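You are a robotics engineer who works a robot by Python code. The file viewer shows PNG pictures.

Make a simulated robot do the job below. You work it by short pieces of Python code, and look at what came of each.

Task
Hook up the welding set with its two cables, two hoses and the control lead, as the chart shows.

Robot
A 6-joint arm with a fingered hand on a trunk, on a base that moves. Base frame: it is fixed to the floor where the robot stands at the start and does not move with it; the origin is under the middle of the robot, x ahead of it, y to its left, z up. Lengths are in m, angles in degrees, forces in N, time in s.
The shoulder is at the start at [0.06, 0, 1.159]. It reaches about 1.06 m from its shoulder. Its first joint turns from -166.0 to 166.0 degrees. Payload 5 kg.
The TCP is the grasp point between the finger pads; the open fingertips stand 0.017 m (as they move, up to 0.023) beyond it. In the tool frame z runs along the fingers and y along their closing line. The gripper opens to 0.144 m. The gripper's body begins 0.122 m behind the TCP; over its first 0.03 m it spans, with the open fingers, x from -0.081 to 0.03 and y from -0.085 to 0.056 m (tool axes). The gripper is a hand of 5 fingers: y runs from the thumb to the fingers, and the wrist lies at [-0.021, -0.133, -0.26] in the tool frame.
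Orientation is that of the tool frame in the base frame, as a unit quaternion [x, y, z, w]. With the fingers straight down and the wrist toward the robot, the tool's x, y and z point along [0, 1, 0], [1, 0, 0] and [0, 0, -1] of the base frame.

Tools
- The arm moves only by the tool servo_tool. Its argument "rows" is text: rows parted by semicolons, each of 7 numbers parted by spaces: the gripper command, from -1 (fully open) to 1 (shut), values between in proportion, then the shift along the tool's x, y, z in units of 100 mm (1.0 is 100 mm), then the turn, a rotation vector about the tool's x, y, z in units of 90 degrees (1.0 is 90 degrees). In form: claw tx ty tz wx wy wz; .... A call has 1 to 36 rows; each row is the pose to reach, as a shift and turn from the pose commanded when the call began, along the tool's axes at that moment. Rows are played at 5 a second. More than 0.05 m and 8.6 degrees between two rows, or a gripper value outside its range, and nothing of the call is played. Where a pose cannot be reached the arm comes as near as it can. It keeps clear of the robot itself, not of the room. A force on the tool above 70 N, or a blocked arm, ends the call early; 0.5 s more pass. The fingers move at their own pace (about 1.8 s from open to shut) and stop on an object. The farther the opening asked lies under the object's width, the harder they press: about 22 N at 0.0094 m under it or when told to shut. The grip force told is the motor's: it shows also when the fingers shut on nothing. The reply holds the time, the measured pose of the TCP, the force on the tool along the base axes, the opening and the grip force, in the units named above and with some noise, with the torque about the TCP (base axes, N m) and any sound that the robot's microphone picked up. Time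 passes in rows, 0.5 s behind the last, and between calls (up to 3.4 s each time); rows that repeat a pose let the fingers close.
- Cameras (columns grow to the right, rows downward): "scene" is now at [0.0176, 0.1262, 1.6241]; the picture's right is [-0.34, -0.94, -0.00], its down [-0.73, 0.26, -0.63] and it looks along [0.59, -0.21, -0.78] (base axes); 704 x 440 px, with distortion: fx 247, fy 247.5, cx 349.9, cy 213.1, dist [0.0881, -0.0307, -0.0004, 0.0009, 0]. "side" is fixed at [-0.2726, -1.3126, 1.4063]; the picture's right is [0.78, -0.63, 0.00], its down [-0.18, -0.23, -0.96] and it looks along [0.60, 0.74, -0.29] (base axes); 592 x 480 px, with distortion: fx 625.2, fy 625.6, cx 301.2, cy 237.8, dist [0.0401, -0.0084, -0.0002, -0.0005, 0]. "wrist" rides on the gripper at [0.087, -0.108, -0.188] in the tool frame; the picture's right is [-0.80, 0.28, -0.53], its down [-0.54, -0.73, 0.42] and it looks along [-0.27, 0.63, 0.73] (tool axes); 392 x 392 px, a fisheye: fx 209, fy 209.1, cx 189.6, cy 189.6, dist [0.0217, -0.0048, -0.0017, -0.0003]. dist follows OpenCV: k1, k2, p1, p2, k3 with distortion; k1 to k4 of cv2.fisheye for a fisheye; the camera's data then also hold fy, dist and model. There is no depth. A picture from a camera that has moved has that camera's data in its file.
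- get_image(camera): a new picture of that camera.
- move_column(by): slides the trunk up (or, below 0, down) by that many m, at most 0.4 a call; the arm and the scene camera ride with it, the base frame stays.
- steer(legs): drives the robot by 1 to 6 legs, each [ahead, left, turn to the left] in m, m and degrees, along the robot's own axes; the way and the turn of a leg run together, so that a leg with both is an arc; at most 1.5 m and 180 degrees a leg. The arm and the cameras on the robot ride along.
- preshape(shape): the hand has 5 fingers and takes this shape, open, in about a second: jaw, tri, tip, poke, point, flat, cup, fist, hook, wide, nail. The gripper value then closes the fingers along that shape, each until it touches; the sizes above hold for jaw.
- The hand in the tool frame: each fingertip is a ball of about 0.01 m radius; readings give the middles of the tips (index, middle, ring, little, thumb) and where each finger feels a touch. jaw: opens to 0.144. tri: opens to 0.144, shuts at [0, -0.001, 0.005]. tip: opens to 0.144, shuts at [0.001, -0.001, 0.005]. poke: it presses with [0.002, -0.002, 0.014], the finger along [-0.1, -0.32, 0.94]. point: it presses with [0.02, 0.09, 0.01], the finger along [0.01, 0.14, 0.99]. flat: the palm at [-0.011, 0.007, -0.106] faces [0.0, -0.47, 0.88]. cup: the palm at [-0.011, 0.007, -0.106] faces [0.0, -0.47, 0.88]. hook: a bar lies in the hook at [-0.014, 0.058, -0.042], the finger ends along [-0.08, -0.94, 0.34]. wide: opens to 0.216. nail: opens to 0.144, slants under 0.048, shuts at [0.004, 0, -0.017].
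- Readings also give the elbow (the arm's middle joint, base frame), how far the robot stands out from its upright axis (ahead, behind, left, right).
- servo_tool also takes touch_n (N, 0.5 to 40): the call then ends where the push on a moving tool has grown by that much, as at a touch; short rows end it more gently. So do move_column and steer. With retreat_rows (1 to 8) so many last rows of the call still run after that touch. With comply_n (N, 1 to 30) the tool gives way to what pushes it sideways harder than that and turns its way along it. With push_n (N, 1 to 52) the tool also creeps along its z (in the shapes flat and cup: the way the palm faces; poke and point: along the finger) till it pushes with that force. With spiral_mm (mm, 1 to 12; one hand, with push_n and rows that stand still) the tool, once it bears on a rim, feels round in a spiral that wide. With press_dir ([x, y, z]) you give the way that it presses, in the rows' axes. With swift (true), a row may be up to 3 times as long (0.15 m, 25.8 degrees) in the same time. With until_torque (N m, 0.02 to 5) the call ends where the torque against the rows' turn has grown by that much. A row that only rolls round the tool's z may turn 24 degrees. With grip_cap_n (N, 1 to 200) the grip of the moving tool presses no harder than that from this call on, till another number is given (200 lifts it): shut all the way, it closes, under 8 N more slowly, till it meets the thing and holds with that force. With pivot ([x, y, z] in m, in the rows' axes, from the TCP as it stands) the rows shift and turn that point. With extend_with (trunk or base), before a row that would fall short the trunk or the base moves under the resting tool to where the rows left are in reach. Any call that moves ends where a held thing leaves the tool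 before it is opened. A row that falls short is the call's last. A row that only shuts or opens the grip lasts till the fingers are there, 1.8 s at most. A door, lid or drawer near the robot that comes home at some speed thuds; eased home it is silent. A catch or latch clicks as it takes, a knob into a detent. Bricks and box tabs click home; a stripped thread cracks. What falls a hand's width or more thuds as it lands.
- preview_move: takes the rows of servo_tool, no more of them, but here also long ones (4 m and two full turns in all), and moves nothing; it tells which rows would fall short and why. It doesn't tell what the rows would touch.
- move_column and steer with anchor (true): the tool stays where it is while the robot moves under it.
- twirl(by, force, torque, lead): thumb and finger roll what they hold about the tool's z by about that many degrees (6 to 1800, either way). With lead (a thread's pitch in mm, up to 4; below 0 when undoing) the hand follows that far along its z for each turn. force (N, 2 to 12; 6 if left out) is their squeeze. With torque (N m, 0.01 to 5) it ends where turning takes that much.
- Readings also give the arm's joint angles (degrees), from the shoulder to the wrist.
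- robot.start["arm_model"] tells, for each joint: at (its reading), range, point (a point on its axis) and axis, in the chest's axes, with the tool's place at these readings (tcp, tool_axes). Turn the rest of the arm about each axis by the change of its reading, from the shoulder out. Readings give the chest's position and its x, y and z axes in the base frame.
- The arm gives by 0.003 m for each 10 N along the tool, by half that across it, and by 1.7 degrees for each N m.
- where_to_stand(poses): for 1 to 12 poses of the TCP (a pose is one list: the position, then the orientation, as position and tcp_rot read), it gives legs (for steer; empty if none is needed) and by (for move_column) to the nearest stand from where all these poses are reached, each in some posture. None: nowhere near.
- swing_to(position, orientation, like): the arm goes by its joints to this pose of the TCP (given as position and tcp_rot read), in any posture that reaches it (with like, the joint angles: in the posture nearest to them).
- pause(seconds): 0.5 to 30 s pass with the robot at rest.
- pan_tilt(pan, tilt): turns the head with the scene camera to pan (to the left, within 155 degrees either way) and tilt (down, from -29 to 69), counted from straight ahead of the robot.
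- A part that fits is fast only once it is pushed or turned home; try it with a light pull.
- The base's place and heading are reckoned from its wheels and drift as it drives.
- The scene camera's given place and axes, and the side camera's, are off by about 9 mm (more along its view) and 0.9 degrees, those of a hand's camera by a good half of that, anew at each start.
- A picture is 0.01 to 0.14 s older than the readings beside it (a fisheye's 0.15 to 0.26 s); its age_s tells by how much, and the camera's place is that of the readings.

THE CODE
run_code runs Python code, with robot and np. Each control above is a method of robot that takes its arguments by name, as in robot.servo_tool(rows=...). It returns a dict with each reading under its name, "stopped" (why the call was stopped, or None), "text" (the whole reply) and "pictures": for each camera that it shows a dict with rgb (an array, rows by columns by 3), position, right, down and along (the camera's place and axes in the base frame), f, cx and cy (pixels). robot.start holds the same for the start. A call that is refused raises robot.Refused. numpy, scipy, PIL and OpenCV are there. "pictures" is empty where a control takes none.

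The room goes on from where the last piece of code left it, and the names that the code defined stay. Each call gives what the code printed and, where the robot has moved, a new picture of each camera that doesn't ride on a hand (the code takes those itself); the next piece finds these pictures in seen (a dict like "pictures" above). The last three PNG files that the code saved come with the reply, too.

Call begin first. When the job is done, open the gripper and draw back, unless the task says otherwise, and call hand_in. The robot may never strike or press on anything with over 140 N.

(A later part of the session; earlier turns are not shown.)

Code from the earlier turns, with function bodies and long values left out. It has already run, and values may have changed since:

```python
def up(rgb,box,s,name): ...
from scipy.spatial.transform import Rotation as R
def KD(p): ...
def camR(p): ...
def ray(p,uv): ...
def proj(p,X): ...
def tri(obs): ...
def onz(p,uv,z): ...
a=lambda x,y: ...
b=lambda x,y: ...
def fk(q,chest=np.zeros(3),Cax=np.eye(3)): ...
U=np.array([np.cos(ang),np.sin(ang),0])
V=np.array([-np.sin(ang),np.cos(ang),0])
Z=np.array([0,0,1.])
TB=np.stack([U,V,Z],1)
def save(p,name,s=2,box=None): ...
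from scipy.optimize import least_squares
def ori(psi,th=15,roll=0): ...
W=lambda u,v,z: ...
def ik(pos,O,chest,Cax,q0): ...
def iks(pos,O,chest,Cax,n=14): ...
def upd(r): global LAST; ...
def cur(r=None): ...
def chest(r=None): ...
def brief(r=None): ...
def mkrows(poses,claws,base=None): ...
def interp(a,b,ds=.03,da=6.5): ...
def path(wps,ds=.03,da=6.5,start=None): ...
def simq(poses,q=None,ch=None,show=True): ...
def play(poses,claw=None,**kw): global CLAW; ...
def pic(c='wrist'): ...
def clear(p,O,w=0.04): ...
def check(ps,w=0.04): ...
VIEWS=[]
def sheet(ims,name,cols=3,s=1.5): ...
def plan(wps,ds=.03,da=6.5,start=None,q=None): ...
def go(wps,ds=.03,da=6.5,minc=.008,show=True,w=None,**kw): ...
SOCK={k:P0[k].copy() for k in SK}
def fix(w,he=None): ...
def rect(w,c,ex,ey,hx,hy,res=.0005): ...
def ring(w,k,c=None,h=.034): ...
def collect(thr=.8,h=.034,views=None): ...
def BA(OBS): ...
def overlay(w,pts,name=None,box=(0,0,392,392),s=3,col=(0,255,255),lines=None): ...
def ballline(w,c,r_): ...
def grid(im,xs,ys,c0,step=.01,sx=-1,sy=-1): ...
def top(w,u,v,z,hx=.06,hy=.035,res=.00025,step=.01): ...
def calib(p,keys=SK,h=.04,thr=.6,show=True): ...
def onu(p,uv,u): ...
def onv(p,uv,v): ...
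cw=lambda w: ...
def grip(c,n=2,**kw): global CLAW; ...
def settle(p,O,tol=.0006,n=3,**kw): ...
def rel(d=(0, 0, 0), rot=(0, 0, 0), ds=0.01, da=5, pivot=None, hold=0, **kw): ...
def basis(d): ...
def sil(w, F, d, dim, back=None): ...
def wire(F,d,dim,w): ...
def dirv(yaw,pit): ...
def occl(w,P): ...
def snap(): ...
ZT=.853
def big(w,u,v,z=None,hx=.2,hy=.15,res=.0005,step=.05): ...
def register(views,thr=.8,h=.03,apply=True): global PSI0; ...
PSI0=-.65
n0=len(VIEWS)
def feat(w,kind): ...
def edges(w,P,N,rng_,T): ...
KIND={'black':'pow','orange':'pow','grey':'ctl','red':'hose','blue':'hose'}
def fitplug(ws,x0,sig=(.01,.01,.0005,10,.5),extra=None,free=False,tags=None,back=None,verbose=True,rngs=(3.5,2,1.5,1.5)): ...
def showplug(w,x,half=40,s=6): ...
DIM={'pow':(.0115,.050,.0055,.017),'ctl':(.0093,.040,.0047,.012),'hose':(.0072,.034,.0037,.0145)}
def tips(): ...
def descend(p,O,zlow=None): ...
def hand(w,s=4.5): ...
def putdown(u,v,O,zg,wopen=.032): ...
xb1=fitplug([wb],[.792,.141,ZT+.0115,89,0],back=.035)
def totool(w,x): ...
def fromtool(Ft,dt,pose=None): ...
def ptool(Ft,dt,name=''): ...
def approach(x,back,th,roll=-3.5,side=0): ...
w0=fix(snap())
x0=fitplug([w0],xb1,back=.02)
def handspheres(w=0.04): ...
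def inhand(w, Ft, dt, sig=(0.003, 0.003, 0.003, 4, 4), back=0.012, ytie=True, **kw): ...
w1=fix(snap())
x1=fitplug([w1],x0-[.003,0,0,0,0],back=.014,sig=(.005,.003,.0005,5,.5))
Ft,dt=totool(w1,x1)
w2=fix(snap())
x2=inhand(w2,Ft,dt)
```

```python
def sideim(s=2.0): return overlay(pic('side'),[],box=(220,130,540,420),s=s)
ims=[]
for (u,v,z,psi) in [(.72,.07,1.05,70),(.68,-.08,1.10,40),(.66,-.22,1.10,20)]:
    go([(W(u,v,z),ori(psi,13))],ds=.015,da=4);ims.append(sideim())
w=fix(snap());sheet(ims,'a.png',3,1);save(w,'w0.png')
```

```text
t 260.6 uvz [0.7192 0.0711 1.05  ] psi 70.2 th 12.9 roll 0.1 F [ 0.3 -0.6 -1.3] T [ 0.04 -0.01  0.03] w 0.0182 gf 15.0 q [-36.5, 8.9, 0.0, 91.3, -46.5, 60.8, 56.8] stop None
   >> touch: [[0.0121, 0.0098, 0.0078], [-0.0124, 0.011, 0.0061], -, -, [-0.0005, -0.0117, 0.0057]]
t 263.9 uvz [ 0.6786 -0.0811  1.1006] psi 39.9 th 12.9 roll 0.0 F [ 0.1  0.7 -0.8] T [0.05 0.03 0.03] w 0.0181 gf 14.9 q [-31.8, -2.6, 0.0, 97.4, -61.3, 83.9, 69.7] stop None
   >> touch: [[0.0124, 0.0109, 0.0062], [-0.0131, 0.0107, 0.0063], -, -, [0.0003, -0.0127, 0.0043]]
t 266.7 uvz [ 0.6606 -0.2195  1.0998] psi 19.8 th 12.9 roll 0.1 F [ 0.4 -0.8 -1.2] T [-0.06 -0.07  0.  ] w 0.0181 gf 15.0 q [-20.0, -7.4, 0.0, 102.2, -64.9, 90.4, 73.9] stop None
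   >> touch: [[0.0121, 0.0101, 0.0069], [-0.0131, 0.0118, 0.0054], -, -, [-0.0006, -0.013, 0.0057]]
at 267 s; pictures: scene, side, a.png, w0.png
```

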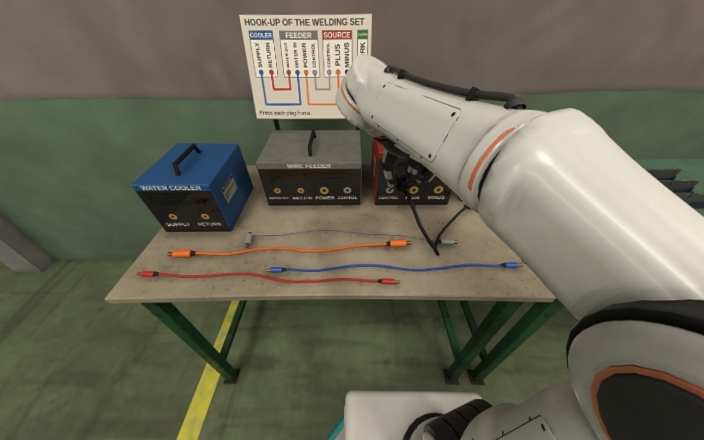

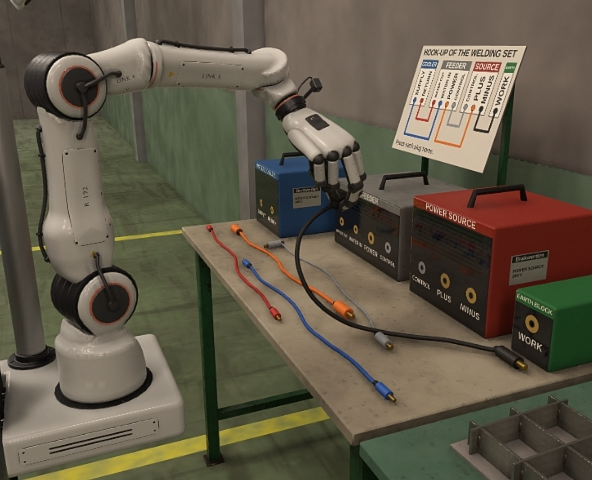

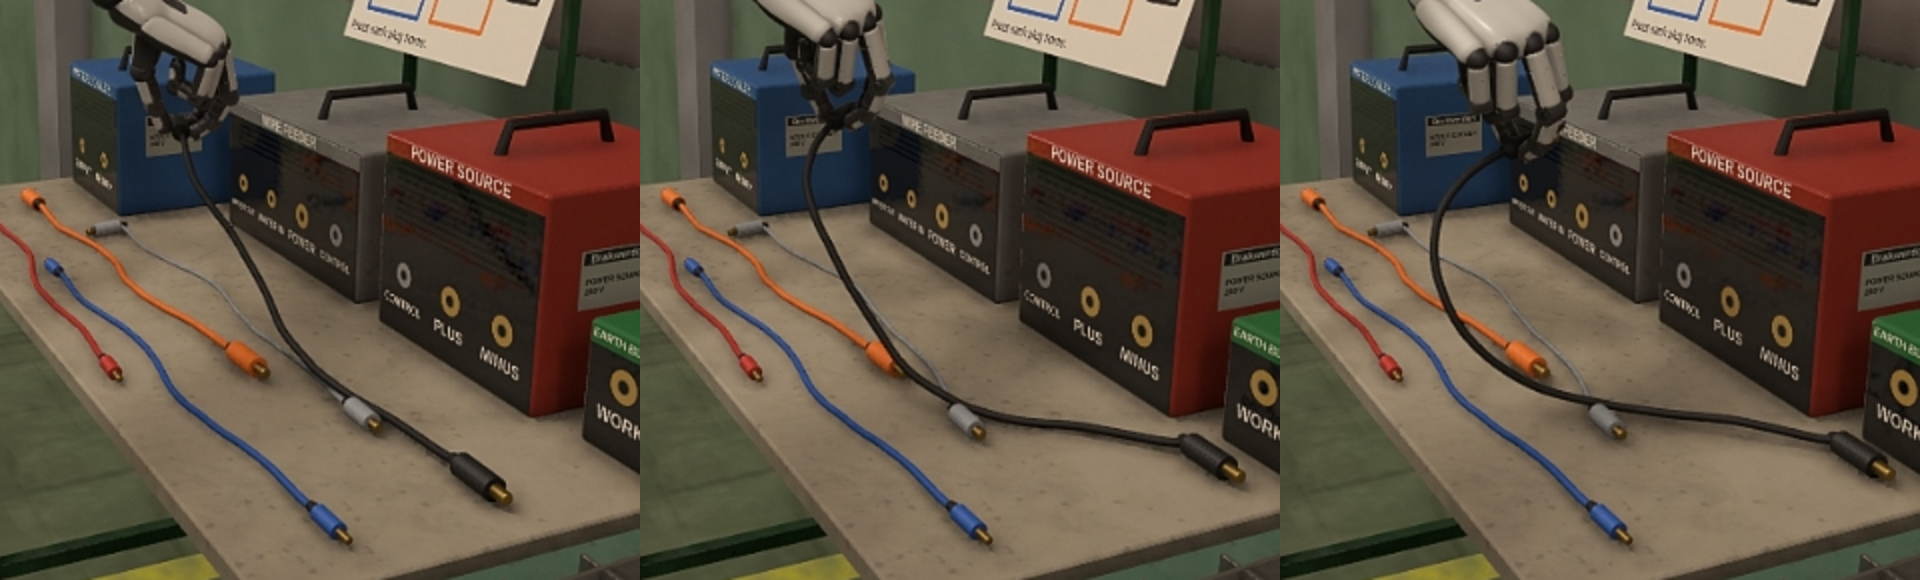

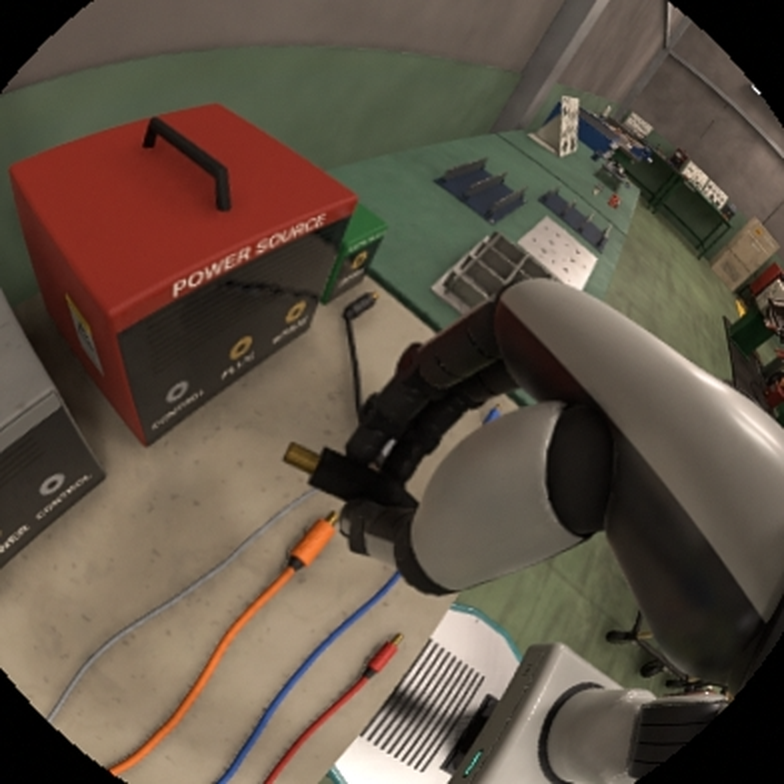

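```python
def sideim(s=1.7): return overlay(pic('side'),[],box=(220,90,580,440),s=s)
ims=[]
for (u,v,z,psi) in [(.63,-.14,1.22,55),(.59,-.08,1.24,70),(.56,-.05,1.25,80)]:
    go([(W(u,v,z),ori(psi,13))],ds=.012,da=4);ims.append(sideim())
sheet(ims,'a.png',3,1)
```

```text
t 270.9 uvz [ 0.63   -0.1406  1.2181] psi 55.2 th 13.3 roll -0.1 F [ 0.2  0.8 -1.1] T [ 0.08 -0.02  0.05] w 0.0181 gf 15.3 q [-22.3, -15.0, 0.0, 92.5, -49.9, 85.9, 37.5] stop None
   >> touch: [[0.0117, 0.0102, 0.0073], [-0.0133, 0.0103, 0.0058], -, -, [0.0003, -0.0134, 0.0059]]
t 273.0 uvz [ 0.5912 -0.0801  1.2425] psi 69.7 th 12.7 roll -0.1 F [ 0.1  0.  -1.4] T [ 0.05 -0.04  0.03] w 0.0181 gf 15.2 q [-28.6, -17.2, 0.0, 91.0, -45.8, 86.8, 27.5] stop None
   >> touch: [[0.0124, 0.0095, 0.0072], [-0.0136, 0.0109, 0.0057], -, -, [-0.0001, -0.0126, 0.0066]]
t 275.0 uvz [ 0.5584 -0.0507  1.2505] psi 80.1 th 13.3 roll 0.1 F [-0.3  0.1 -1.1] T [ 0.12 -0.01  0.05] w 0.0177 gf 14.7 q [-30.8, -19.9, 0.0, 91.9, -39.9, 85.4, 20.0] stop None
   >> touch: [[0.0126, 0.01, 0.0072], [-0.0123, 0.011, 0.006], -, -, [-0.0002, -0.0134, 0.0058]]
at 275 s; pictures: scene, side, a.png
```

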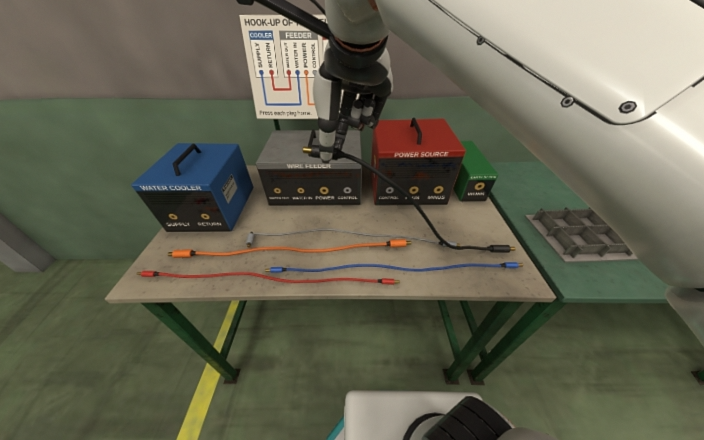

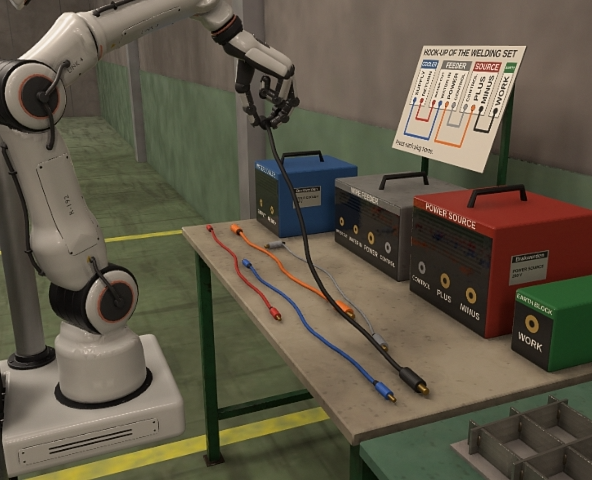

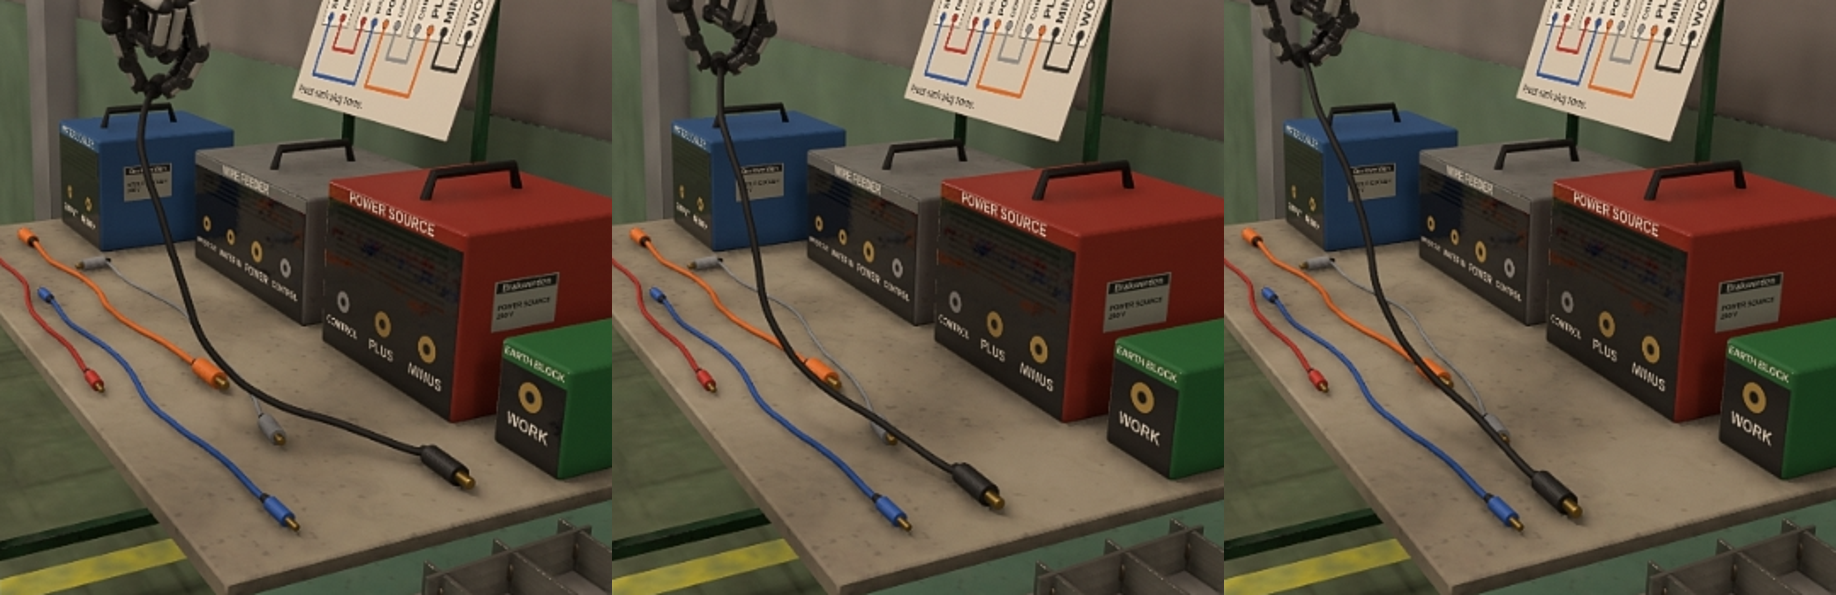

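```python
ims=[]
for (u,v,z,psi) in [(.66,.02,1.15,82),(.73,.07,1.02,80),(.765,.095,.92,80)]:
    go([(W(u,v,z),ori(psi,13.3,-3.4))],ds=.012,da=4);ims.append(sideim())
sheet(ims,'a.png',3,1)
```

```text
t 278.9 uvz [0.6615 0.0214 1.1502] psi 82.7 th 12.8 roll -3.2 F [-0.6 -0.5 -1.3] T [ 0.07  0.01 -0.01] w 0.018 gf 15.0 q [-33.0, -6.6, 0.0, 95.6, -37.5, 62.7, 34.5] stop None
   >> touch: [[0.012, 0.0091, 0.0078], [-0.0124, 0.0118, 0.0054], -, -, [0.0001, -0.0125, 0.0066]]
t 282.4 uvz [0.7294 0.0707 1.0176] psi 81.1 th 13.5 roll -3.6 F [-0.1  0.2 -1.4] T [ 0.04 -0.01 -0.02] w 0.0179 gf 14.7 q [-34.0, 7.7, 0.0, 98.4, -41.3, 44.9, 53.2] stop None
   >> touch: [[0.0121, 0.0102, 0.0072], [-0.0111, 0.0105, 0.0044], -, -, [0.0001, -0.0125, 0.006]]
t 284.9 uvz [0.7645 0.097  0.9217] psi 80.7 th 13.3 roll -3.6 F [ 0.2 -0.4 -1.4] T [ 0.03  0.01 -0.02] w 0.0179 gf 14.7 q [-34.4, 18.7, 0.0, 97.9, -47.9, 35.2, 67.5] stop None
   >> touch: [[0.0123, 0.0104, 0.0085], [-0.0125, 0.0096, 0.0052], -, -, [-0.0001, -0.0128, 0.0061]]
at 285 s; pictures: scene, side, a.png
```

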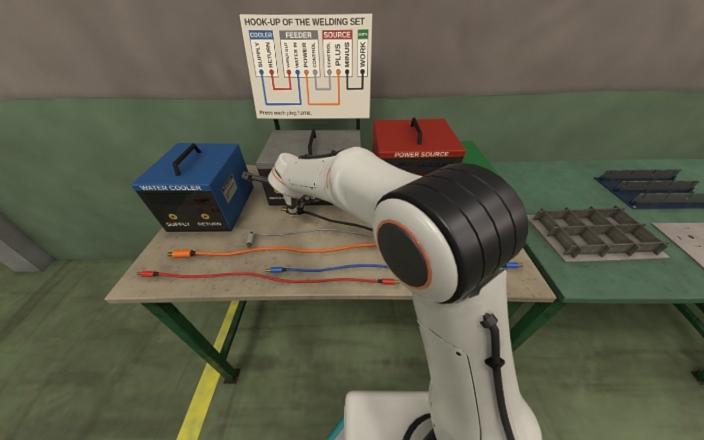

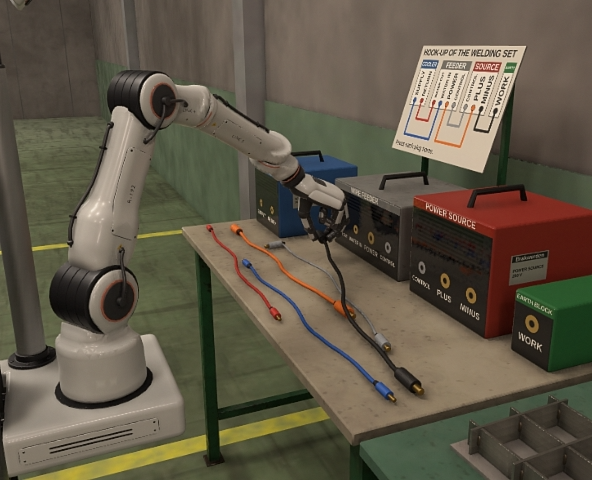

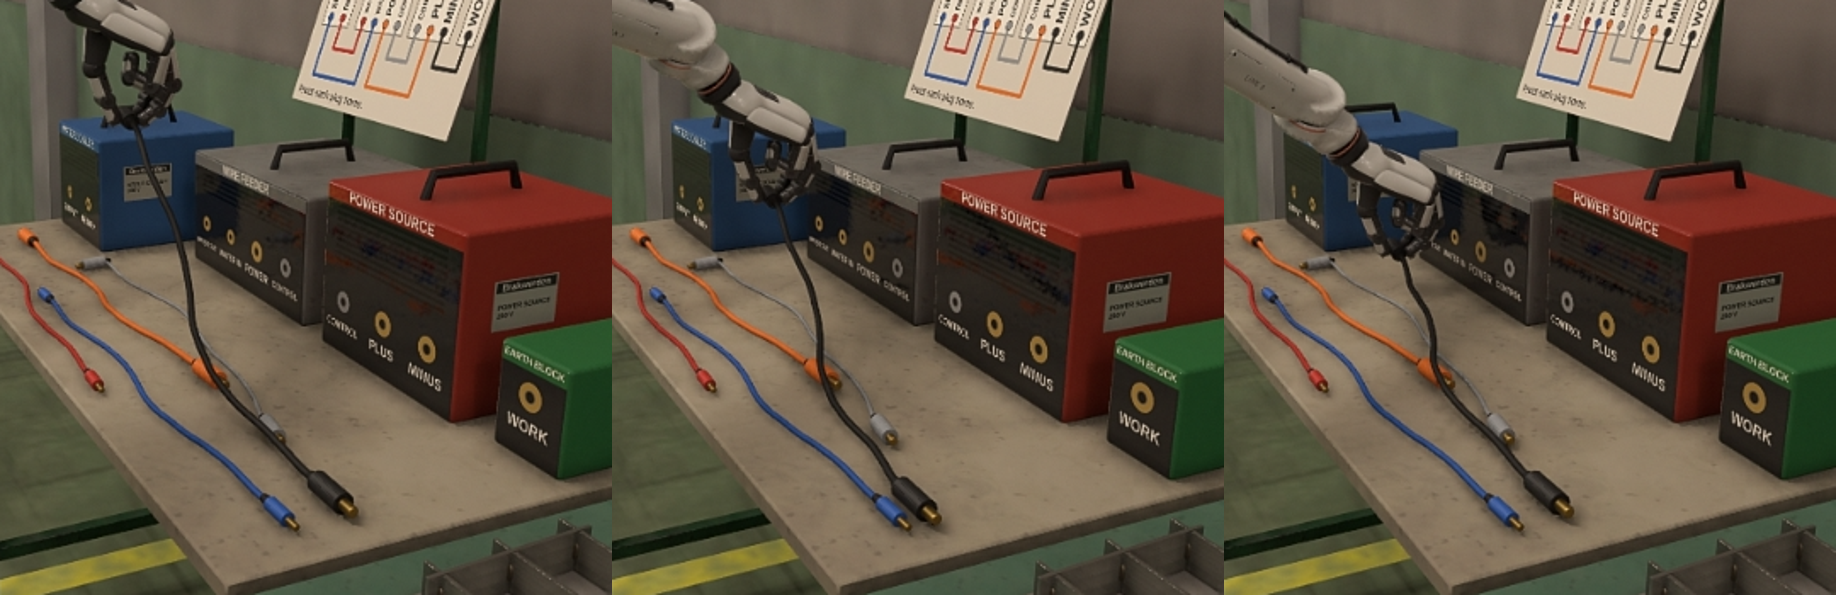

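```python
putdown(.768,.10,ori(82,13.3,-3.4),.870,.034)
go([(W(.70,-.2,1.0),ori(55,13)),(W(.64,-.50,.97),ori(0,13))]);wa=fix(snap())
go([(W(.62,-.45,.96),ori(-50,13))]);wb=fix(snap())
sheet([big(wa,.66,-.42),big(wb,.66,-.48)],'a.png',2,1)
```

```text
t 289.2 uvz [0.7688 0.1011 0.8721] psi 82.9 th 13.4 roll -3.5 F [-0.1  0.2 -1. ] T [ 0.03  0.02 -0.01] w 0.0178 gf 15.0 q [-33.8, 22.6, 0.0, 100.1, -51.6, 28.0, 74.1] stop None
   >> touch: [[0.0128, 0.0101, 0.0074], [-0.0119, 0.0105, 0.0046], -, -, [-0.0002, -0.0128, 0.0052]]
t 293.5 uvz [0.7678 0.1003 0.9634] psi 82.9 th 13.3 roll -3.5 F [-0.5 -0.4 -0.2] T [-0.01 -0.01 -0.03] w 0.0328 gf 0.0 q [-33.8, 17.2, 0.0, 94.1, -41.7, 38.6, 56.8] stop None
t 299.1 uvz [ 0.6414 -0.5014  0.9665] psi -0.0 th 13.1 roll -0.1 F [ 0.8  0.4 -0.3] T [0.02 0.01 0.02] w 0.0328 gf 0.0 q [15.0, -2.3, 0.0, 116.0, -58.9, 60.6, 85.4] stop None
t 301.8 uvz [ 0.6198 -0.4503  0.9592] psi -49.9 th 12.6 roll -0.2 F [-0.8 -0.9  0.5] T [ 0.05 -0.05  0.  ] w 0.0328 gf 0.1 q [4.8, 13.1, 0.0, 98.8, -68.4, 108.6, 111.0] stop None
at 302 s; pictures: scene, side, a.png
```

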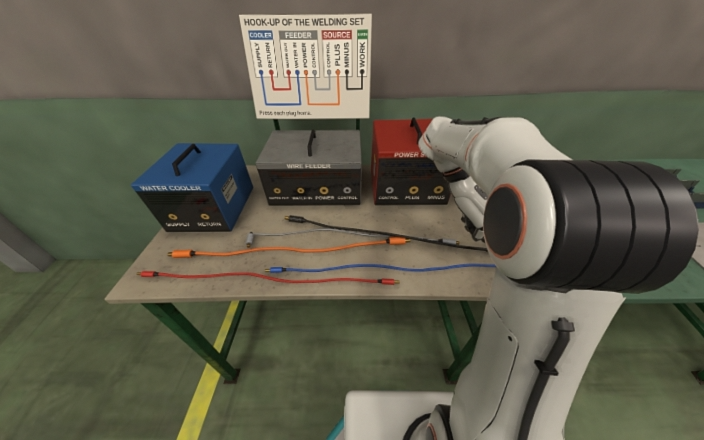

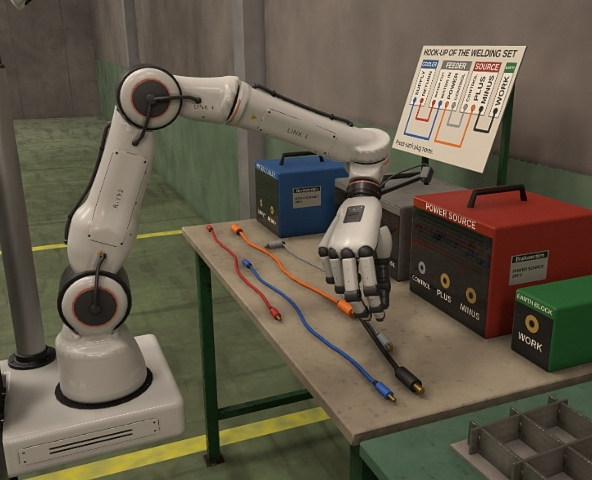

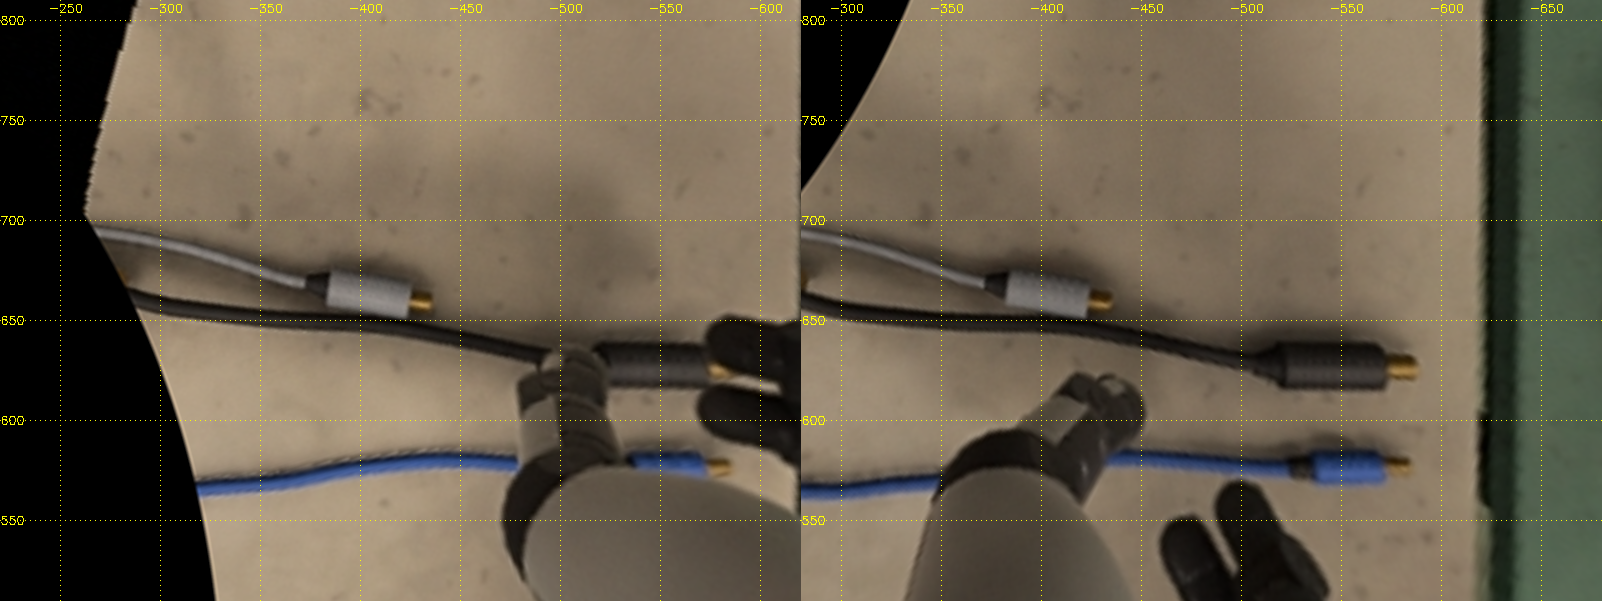

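```python
COL='black';grip(cw(.033))
go([(W(.63,-.50,.93),ori(-85,13))]);wc=fix(snap())
xb=fitplug([wc],[.628,-.570,ZT+.0115,-91,0],back=.035)
O=approach(xb,.028,13,roll=-2,side=-.001)
w0=fix(snap());x0=fitplug([w0],xb,back=.02);ptool(*totool(w0,x0))
sheet([showplug(wc,xb),showplug(w0,x0),hand(w0,3.7)],'a.png',3,1)
```

```text
t 304.6 uvz [ 0.6296 -0.4982  0.9305] psi -85.1 th 13.0 roll -0.1 F [-0.4 -1.4 -0.3] T [ 0.   -0.01  0.03] w 0.0316 gf 0.1 q [13.9, 30.3, 0.0, 78.4, -69.1, 130.1, 119.2] stop None
plug black [  0.6285  -0.5679   0.8644 -90.8655   0.0916] n [62] cost 4.5 
t 311.7 uvz [ 0.6308 -0.5393  0.8687] psi -90.1 th 12.9 roll -2.0 F [-2.3  1.1  1.8] T [ 0.03  0.05 -0.01] w 0.0311 gf 0.0 q [18.0, 38.9, 0.0, 74.2, -67.0, 127.1, 123.4] stop stopped in row 10: the force on the tool changed by as much as was asked; the commanded pose now lies on the row's line, as far along as the tool got
   >> touch: [-, [-0.0178, 0.0227, 0.0167], -, -, -]
   >> stopped in row 10: the force on the tool changed by as much as was asked; the commanded pose now lies on the row's line, as far along as the tool got
plug black [  0.6279  -0.5675   0.8644 -90.379    0.0985] n [48] cost 7.1 
   in hand  F mm [26.1  2.4 10.6] yaw(y) -0.2 pitch(z) 12.8 axis at x=0 [0.  2.5 4.7]
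at 312 s; pictures: scene, side, a.png
```

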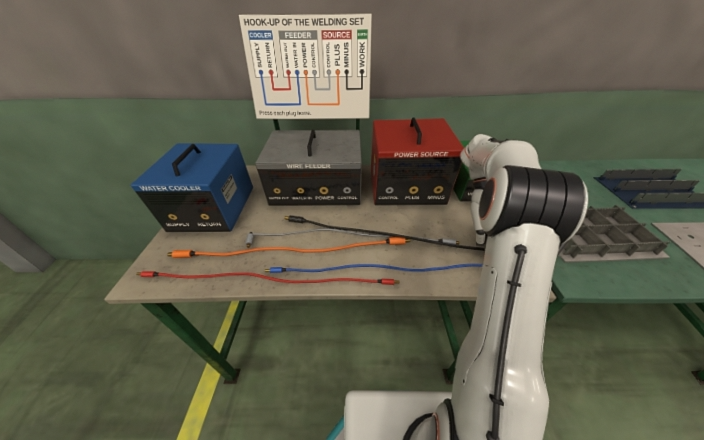

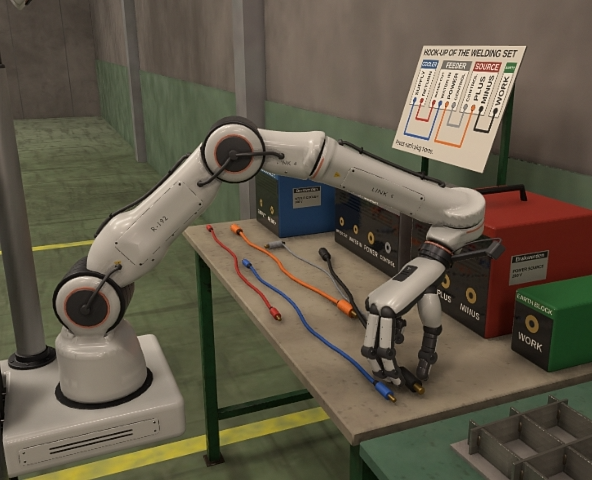

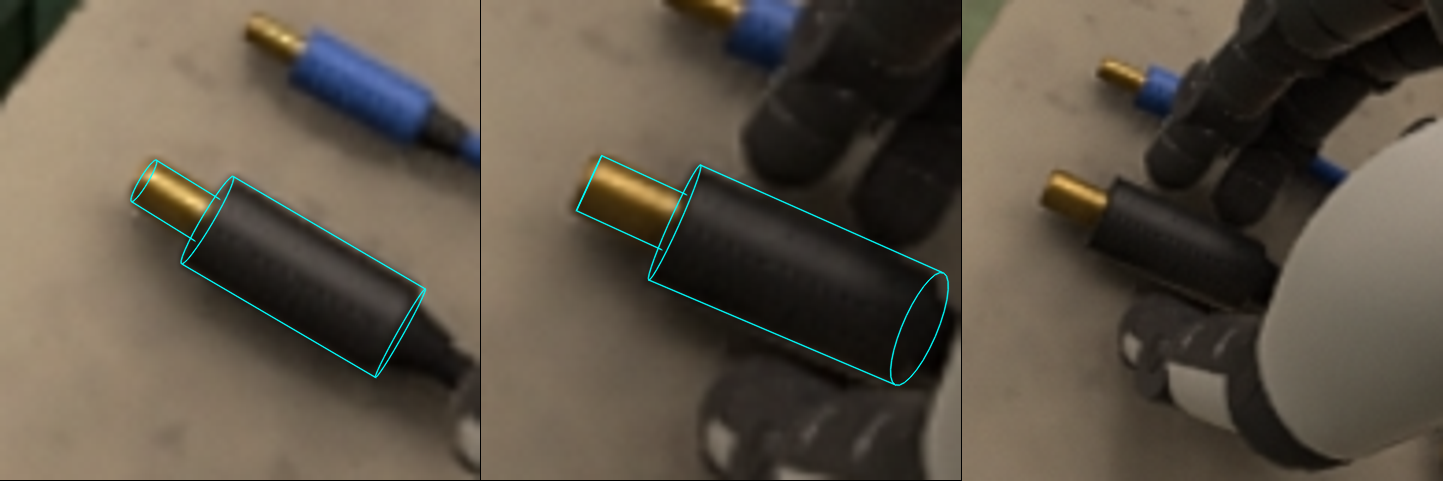

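```python
def close_lift(x0,cap=15,back=.014,lift=(0,0,.03)):
    global Ft,dt
    grip(1,3,grip_cap_n=cap);brief();tips()
    w1=fix(snap());F0,d0=totool(w1,x0);F0[1]=-.001;x0=fromtool(F0,d0,w1['tcp']);x0[2]=ZT+DIM[KIND[COL]][0];x0[4]=0
    x1=fitplug([w1],x0,back=back,sig=(.004,.004,.0005,5,.5));Ft,dt=totool(w1,x1);ptool(Ft,dt)
    rel(lift,ds=.006);brief();tips()
    w2=fix(snap());x2=inhand(w2,Ft,dt);ptool(*totool(w2,x2))
    return [showplug(w1,x1),showplug(w2,x2)]
ims=close_lift(x0)
def pose_for(k,gap,roll=0,off=(0,0),dyaw=0,dpit=0):
    # TCP pose that puts the pin's tip 'gap' in front of socket k, along its axis
    lp=DIM[KIND[COL]][3];d=dirv(PSI0+dyaw,dpit);n=dirv(PSI0,0)
    yt=np.array([0,1.,0]);yt-=dt*(yt@dt);yt/=np.linalg.norm(yt)
    yw=R.from_rotvec(d*np.radians(roll)).as_matrix()@(np.cross(d,Z)/np.linalg.norm(np.cross(d,Z)))
    O=np.stack([d,yw,np.cross(d,yw)],1)@np.stack([dt,yt,np.cross(dt,yt)],1).T
    tip=SOCK[k]-n*gap+off[0]*V+off[1]*Z
    return tip-O@(Ft+dt*lp),O
go([(W(.64,-.53,.95),ori(-80,13)),(W(.70,-.54,.95),ori(-35,13)),pose_for('work',.06)],ds=.015,da=4)
w=fix(snap());x=inhand(w,Ft,dt);ptool(*totool(w,x));ims.append(showplug(w,x))
sheet(ims,'a.png',3,1);save(w,'w0.png')
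```

```text
t 313.9 uvz [ 0.6309 -0.5397  0.8685] psi -90.1 th 12.9 roll -2.0 F [-0.6 -0.2  2.2] T [0.   0.02 0.01] w 0.0189 gf 15.0 q [18.0, 38.9, 0.0, 74.3, -66.9, 127.0, 123.5] stop None
   >> touch: [[0.0129, 0.0109, 0.0069], [-0.0137, 0.012, 0.0071], -, -, [-0.0008, -0.0125, 0.0055]]
   tips [[0.0122, 0.0188, 0.005], [-0.0129, 0.0196, 0.0048], [-0.0003, -0.0195, 0.0038]]
plug black [  0.6299  -0.5675   0.8646 -90.7833  -0.1161] n [41] cost 6.8 
   in hand  F mm [26.2  0.7 10.1] yaw(y) 0.2 pitch(z) 13.1 axis at x=0 [0.  0.5 4. ]
t 316.0 uvz [ 0.6303 -0.5382  0.9003] psi -90.0 th 13.0 roll -2.0 F [ 0.1  0.1 -0.5] T [-0.    0.01 -0.01] w 0.0185 gf 14.8 q [18.0, 37.3, 0.0, 72.5, -70.6, 132.2, 118.8] stop None
   >> touch: [[0.0121, 0.0107, 0.0065], [-0.0115, 0.0112, 0.0035], -, -, [0.0007, -0.0122, 0.0053]]
   tips [[0.0116, 0.0176, 0.0046], [-0.0127, 0.0191, 0.0055], [-0.0003, -0.0195, 0.0038]]
   in hand  F mm [26.7 -0.2 11.7] yaw(y) -0.3 pitch(z) 15.2 axis at x=0 [ 0.  -0.   4.4]
t 322.2 uvz [ 0.7658 -0.5601  0.9272] psi -0.5 th 12.9 roll -0.1 F [-0.9  0.  -1.3] T [ 0.01  0.01 -0.03] w 0.0179 gf 15.1 q [17.3, 21.0, 0.0, 92.7, -58.3, 59.4, 84.3] stop None
   >> touch: [[0.0125, 0.0106, 0.0083], [-0.0135, 0.0104, 0.0038], -, -, [0.0001, -0.0119, 0.0054]]
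   in hand  F mm [27.   0.4 11.3] yaw(y) 0.3 pitch(z) 14.9 axis at x=0 [0.  0.2 4.1]
at 323 s; pictures: scene, side, a.png, w0.png
```

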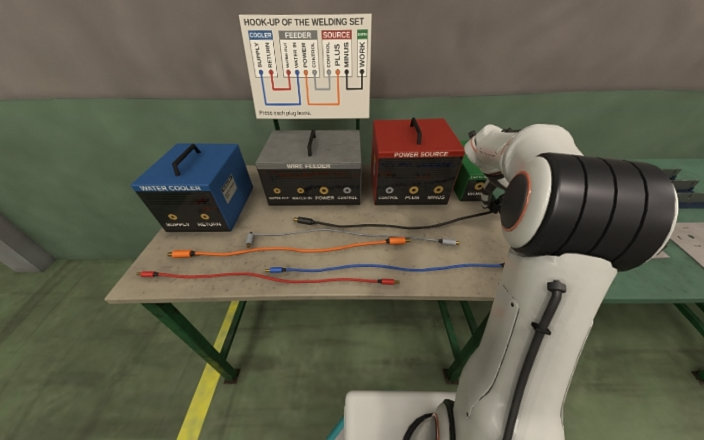

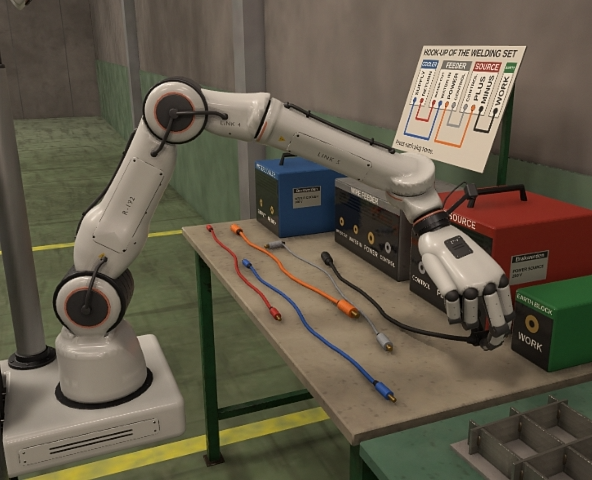

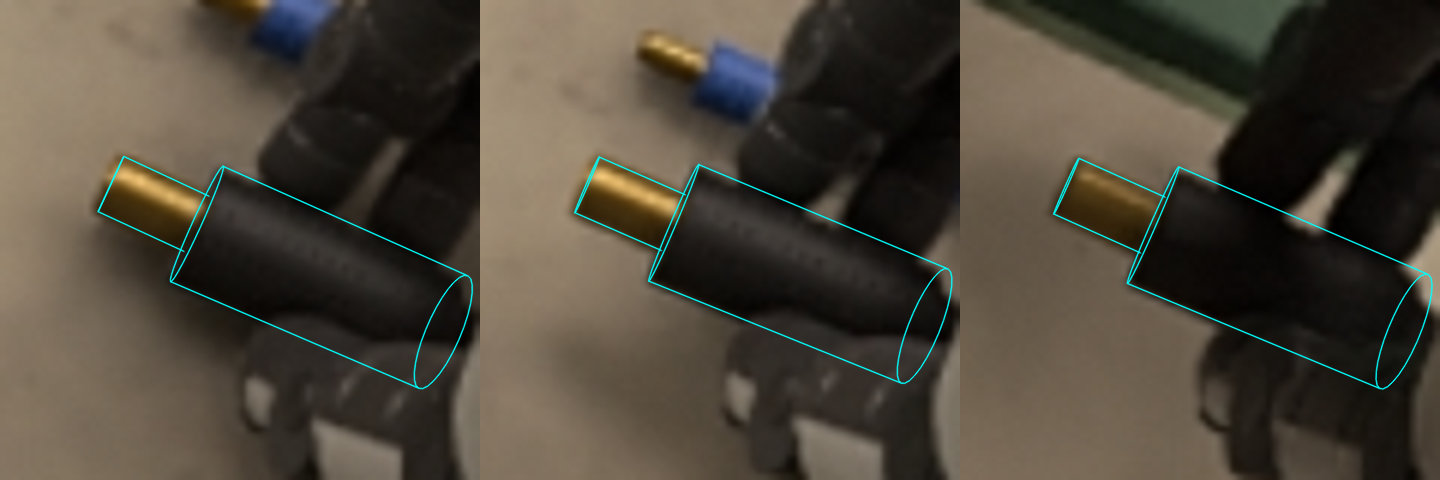

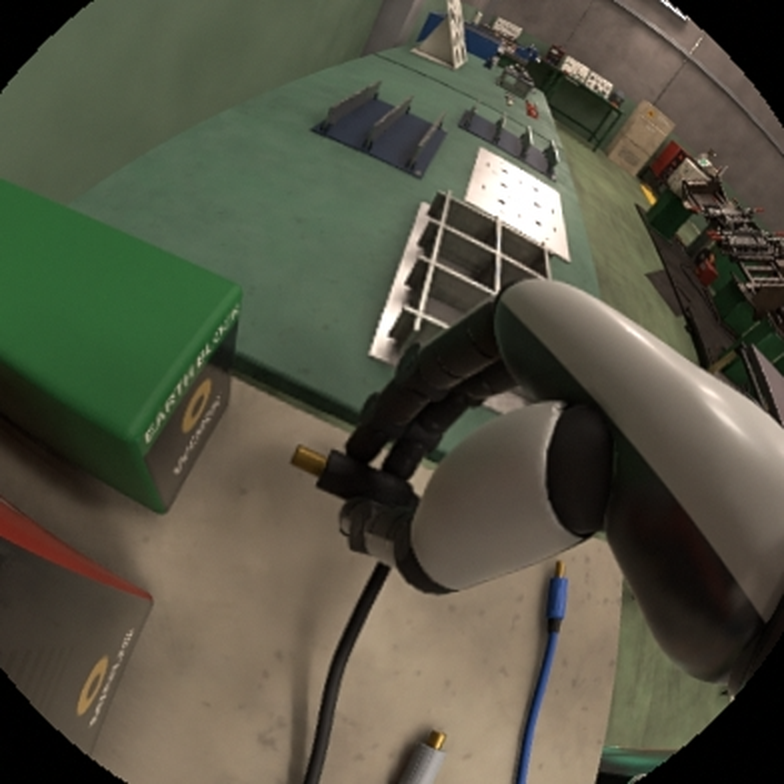

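```python
N0=n0
def refine(k,views,thr=.78,maxd=.45,apply=True,usig=.002):
    ob=[];ims=[]
    for n in views:
        w=fix(VIEWS[n]);uv=proj(w,SOCK[k]);d=SOCK[k]-w['position']
        if not(12<uv[0]<380 and 12<uv[1]<380) or np.linalg.norm(d)>maxd or d@U/np.linalg.norm(d)<.2: continue
        X,s,im=ring(w,k,h=.026)
        if s>thr: ob.append((n,w,proj(w,X)));ims.append(im)
    f=lambda x:np.r_[np.concatenate([proj(w,SOCK[k]+TB@x)-uv for n,w,uv in ob])/.4,x/np.array([usig,.004,.002])]
    s=least_squares(f,np.zeros(3),loss='soft_l1',x_scale=.001);sd=np.sqrt(np.diag(np.linalg.inv(s.jac.T@s.jac)))
    print('refine',k,[o[0] for o in ob],'shift',np.round(s.x*1000,1),'sd',np.round(sd*1000,1),'res',np.round(s.fun[:-3]*.4,1))
    if apply: SOCK[k]=SOCK[k]+TB@s.x
    print('   ',SOCK[k]@TB);return ims
p,O=pose_for('work',.10);Rz=R.from_rotvec([0,0,np.radians(30)]).as_matrix()
go([(p-.02*V,Rz@O)],ds=.015,da=4);snap()
go([pose_for('work',.11,roll=-15)],ds=.015,da=4);snap()
go([pose_for('work',.10,roll=15)],ds=.015,da=4);snap()
ims=refine('work',range(N0,len(VIEWS)))
refine('minus',range(N0,len(VIEWS)));refine('plus',range(N0,len(VIEWS)));refine('sctl',range(N0,len(VIEWS)))
sheet(ims,'a.png',8,1.5)
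```

```text
t 324.9 uvz [ 0.7289 -0.5817  0.927 ] psi 29.2 th 13.1 roll 0.0 F [ 0.1  0.6 -0.8] T [-0.02  0.02 -0.03] w 0.0178 gf 14.9 q [29.2, 12.6, 0.0, 104.3, -28.1, 30.8, 42.9] stop None
   >> touch: [[0.0119, 0.011, 0.0086], [-0.0118, 0.0128, 0.0036], -, -, [0.0009, -0.012, 0.0042]]
t 327.6 uvz [ 0.7176 -0.5565  0.9256] psi 3.0 th 12.7 roll -15.1 F [-0.3 -0.3 -0.7] T [ 0.03  0.01 -0.01] w 0.0177 gf 15.1 q [11.9, 14.2, 0.0, 109.1, -83.5, 61.3, 106.4] stop None
   >> touch: [[0.0124, 0.0097, 0.0071], [-0.0123, 0.0114, 0.004], -, -, [-0.0005, -0.0113, 0.0047]]
t 330.3 uvz [ 0.7288 -0.5625  0.9253] psi -4.0 th 12.7 roll 14.9 F [-0.1 -0.  -0.6] T [-0.   -0.02  0.01] w 0.0177 gf 14.9 q [25.6, 17.9, 0.0, 93.4, -35.9, 58.9, 65.0] stop None
   >> touch: [[0.0118, 0.0103, 0.0082], [-0.0118, 0.0122, 0.005], -, -, [-0.0005, -0.0124, 0.0055]]
refine work [23, 24, 25, 35, 47, 53, 54, 55, 56] shift [-0.5  0.7  0.9] sd [0.6 0.5 0.8] res [-0.3  0.2 -0.5 -0.  -0.5 -0.4 -0.1 -0.   0.3 -0.3 -0.5 -0.7  0.4 -0.1  0.6  0.4  0.1  0.3]
    [ 0.8719 -0.5613  0.9236]
refine minus [23, 24, 25, 26, 27, 28, 29, 30, 31, 34, 35, 53, 56] shift [-1.1  0.7  1.1] sd [0.3 0.2 0.4] res [-0.5  0.2 -0.8 -0.2  0.  -0.9  0.4  0.3 -0.1  0.1  0.3 -0.4 -0.1 -0.  -0.1 -0.1 -0.8  0.3 -0.1 -0.2 -0.  -0.1 -0.1 -1.4  0.7 -0. ]
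    [ 0.8553 -0.4114  0.9248]
refine plus [23, 26, 27, 28, 29, 30, 31, 33, 34, 35] shift [ 0.9 -0.2 -1.1] sd [0.6 0.2 0.5] res [-0.3 -0.   0.   0.  -0.2  0.   0.5 -0.2 -0.1  0.  -0.1 -0.  -0.6  0.3  0.4  1.   0.  -0.1 -0.1 -0.2]
    [ 0.8575 -0.3238  0.9239]
refine sctl [23, 26, 27, 28, 29, 30, 31, 33, 34, 35, 46] shift [ 1.   0.3 -1.4] sd [0.5 0.3 0.5] res [-0.3 -0.   0.2 -0.3 -0.3 -0.1  0.7 -0.1 -0.1  0.1 -0.1  0.1 -0.5  0.2  0.2  1.2 -0.  -0.2 -0.2 -0.2 -0.1 -0.3]
    [ 0.8586 -0.2357  0.9238]
at 331 s; pictures: scene, side, a.png
```

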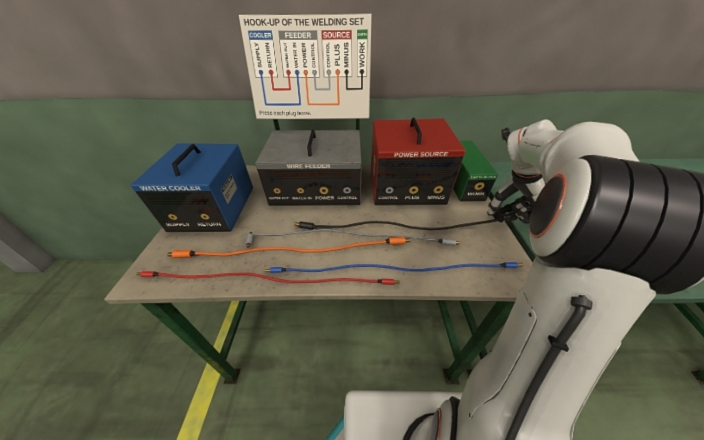

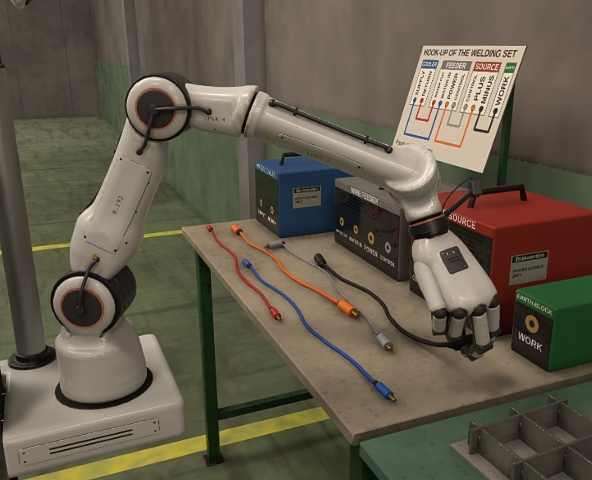

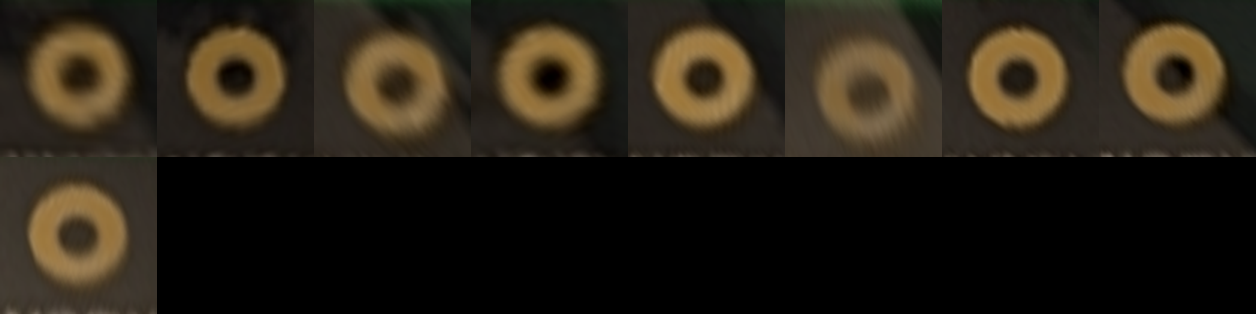

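```python
def tipstate(k,show=True):
    p,O=cur();lp=DIM[KIND[COL]][3];t=p+O@(Ft+dt*lp)-SOCK[k];n=dirv(PSI0,0);l=dirv(PSI0+90,0);x=fromtool(Ft,dt)
    o=np.array([t@n,t@l,t@Z])
    if show: print('   tip depth %.1f left %.1f up %.1f mm  yaw %.1f pitch %.1f'%(*(o*1000),x[3]-PSI0,x[4]))
    return o
def along(dist,ds=.001,hold=0,**kw):
    return rel(dirv(PSI0,0)@TB*dist,ds=ds,hold=hold,**kw)
def lineup(k,gap=.006,roll=0,off=(0,0)):
    go([pose_for(k,.03,roll,off),pose_for(k,gap,roll,off)],ds=.008,da=4,show=False,minc=.003)
    for i in range(3):
        upd(robot.pause(seconds=.5));e=tipstate(k,False)-[-gap,*off]
        if np.abs(e[1:]).max()<.0005: break
        rel((0,-e[1]*.8,-e[2]*.8))
    brief();tipstate(k)
Ft=np.array([.0268,.0003,.0107]);a_=np.radians(13.9);dt=np.array([np.cos(a_),.003,np.sin(a_)]);dt/=np.linalg.norm(dt)
print(clear(*pose_for('work',-.017,5),.018))
lineup('work',.006,5)
w=fix(snap());s_=pic('side')
along(.026,touch_n=4);brief();tipstate('work')
w2=fix(snap());brief();tipstate('work')
sheet([hand(w),hand(w2),overlay(pic('side'),[],box=(450,260,580,390),s=4.5)],'a.png',3,1)
```

```text
((0.0054, 'earth', 0), 0.0554)
t 337.0 uvz [ 0.8202 -0.5606  0.9279] psi -1.9 th 14.1 roll 5.1 F [-0.4 -0.4 -1. ] T [ 0.04  0.   -0.02] w 0.0177 gf 14.7 q [17.9, 28.9, 0.0, 79.7, -50.5, 62.8, 76.5] stop None
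   >> touch: [[0.0124, 0.0103, 0.008], [-0.0119, 0.0117, 0.0046], -, -, [0.0002, -0.012, 0.0059]]
   tip depth -6.1 left 0.1 up 0.5 mm  yaw 0.0 pitch 0.2
t 340.1 uvz [ 0.8252 -0.5604  0.925 ] psi -1.9 th 13.9 roll 5.1 F [-1.9 -0.1 -0.7] T [ 0.02 -0.   -0.05] w 0.0177 gf 15.2 q [17.8, 30.0, 0.0, 78.1, -50.6, 63.6, 76.1] stop stopped in row 10: the force on the tool changed by as much as was asked; the commanded pose now lies on the row's line, as far along as the tool got
   >> touch: [[0.0116, 0.0098, 0.008], [-0.0119, 0.012, 0.0041], -, -, [0.0, -0.0115, 0.0053]]
   >> stopped in row 10: the force on the tool changed by as much as was asked; the commanded pose now lies on the row's line, as far along as the tool got
   tip depth -1.2 left 0.3 up -2.5 mm  yaw 0.0 pitch 0.1
t 340.6 uvz [ 0.8252 -0.5604  0.925 ] psi -1.9 th 13.9 roll 5.1 F [-2.  -1.  -0.9] T [-0.01  0.04 -0.02] w 0.0177 gf 15.0 q [17.8, 30.0, 0.0, 78.1, -50.6, 63.6, 76.1] stop None
   >> touch: [[0.0118, 0.0101, 0.0074], [-0.0118, 0.0117, 0.0038], -, -, [0.0001, -0.0116, 0.0051]]
   tip depth -1.2 left 0.3 up -2.5 mm  yaw 0.0 pitch 0.1
at 341 s; pictures: scene, side, a.png
```

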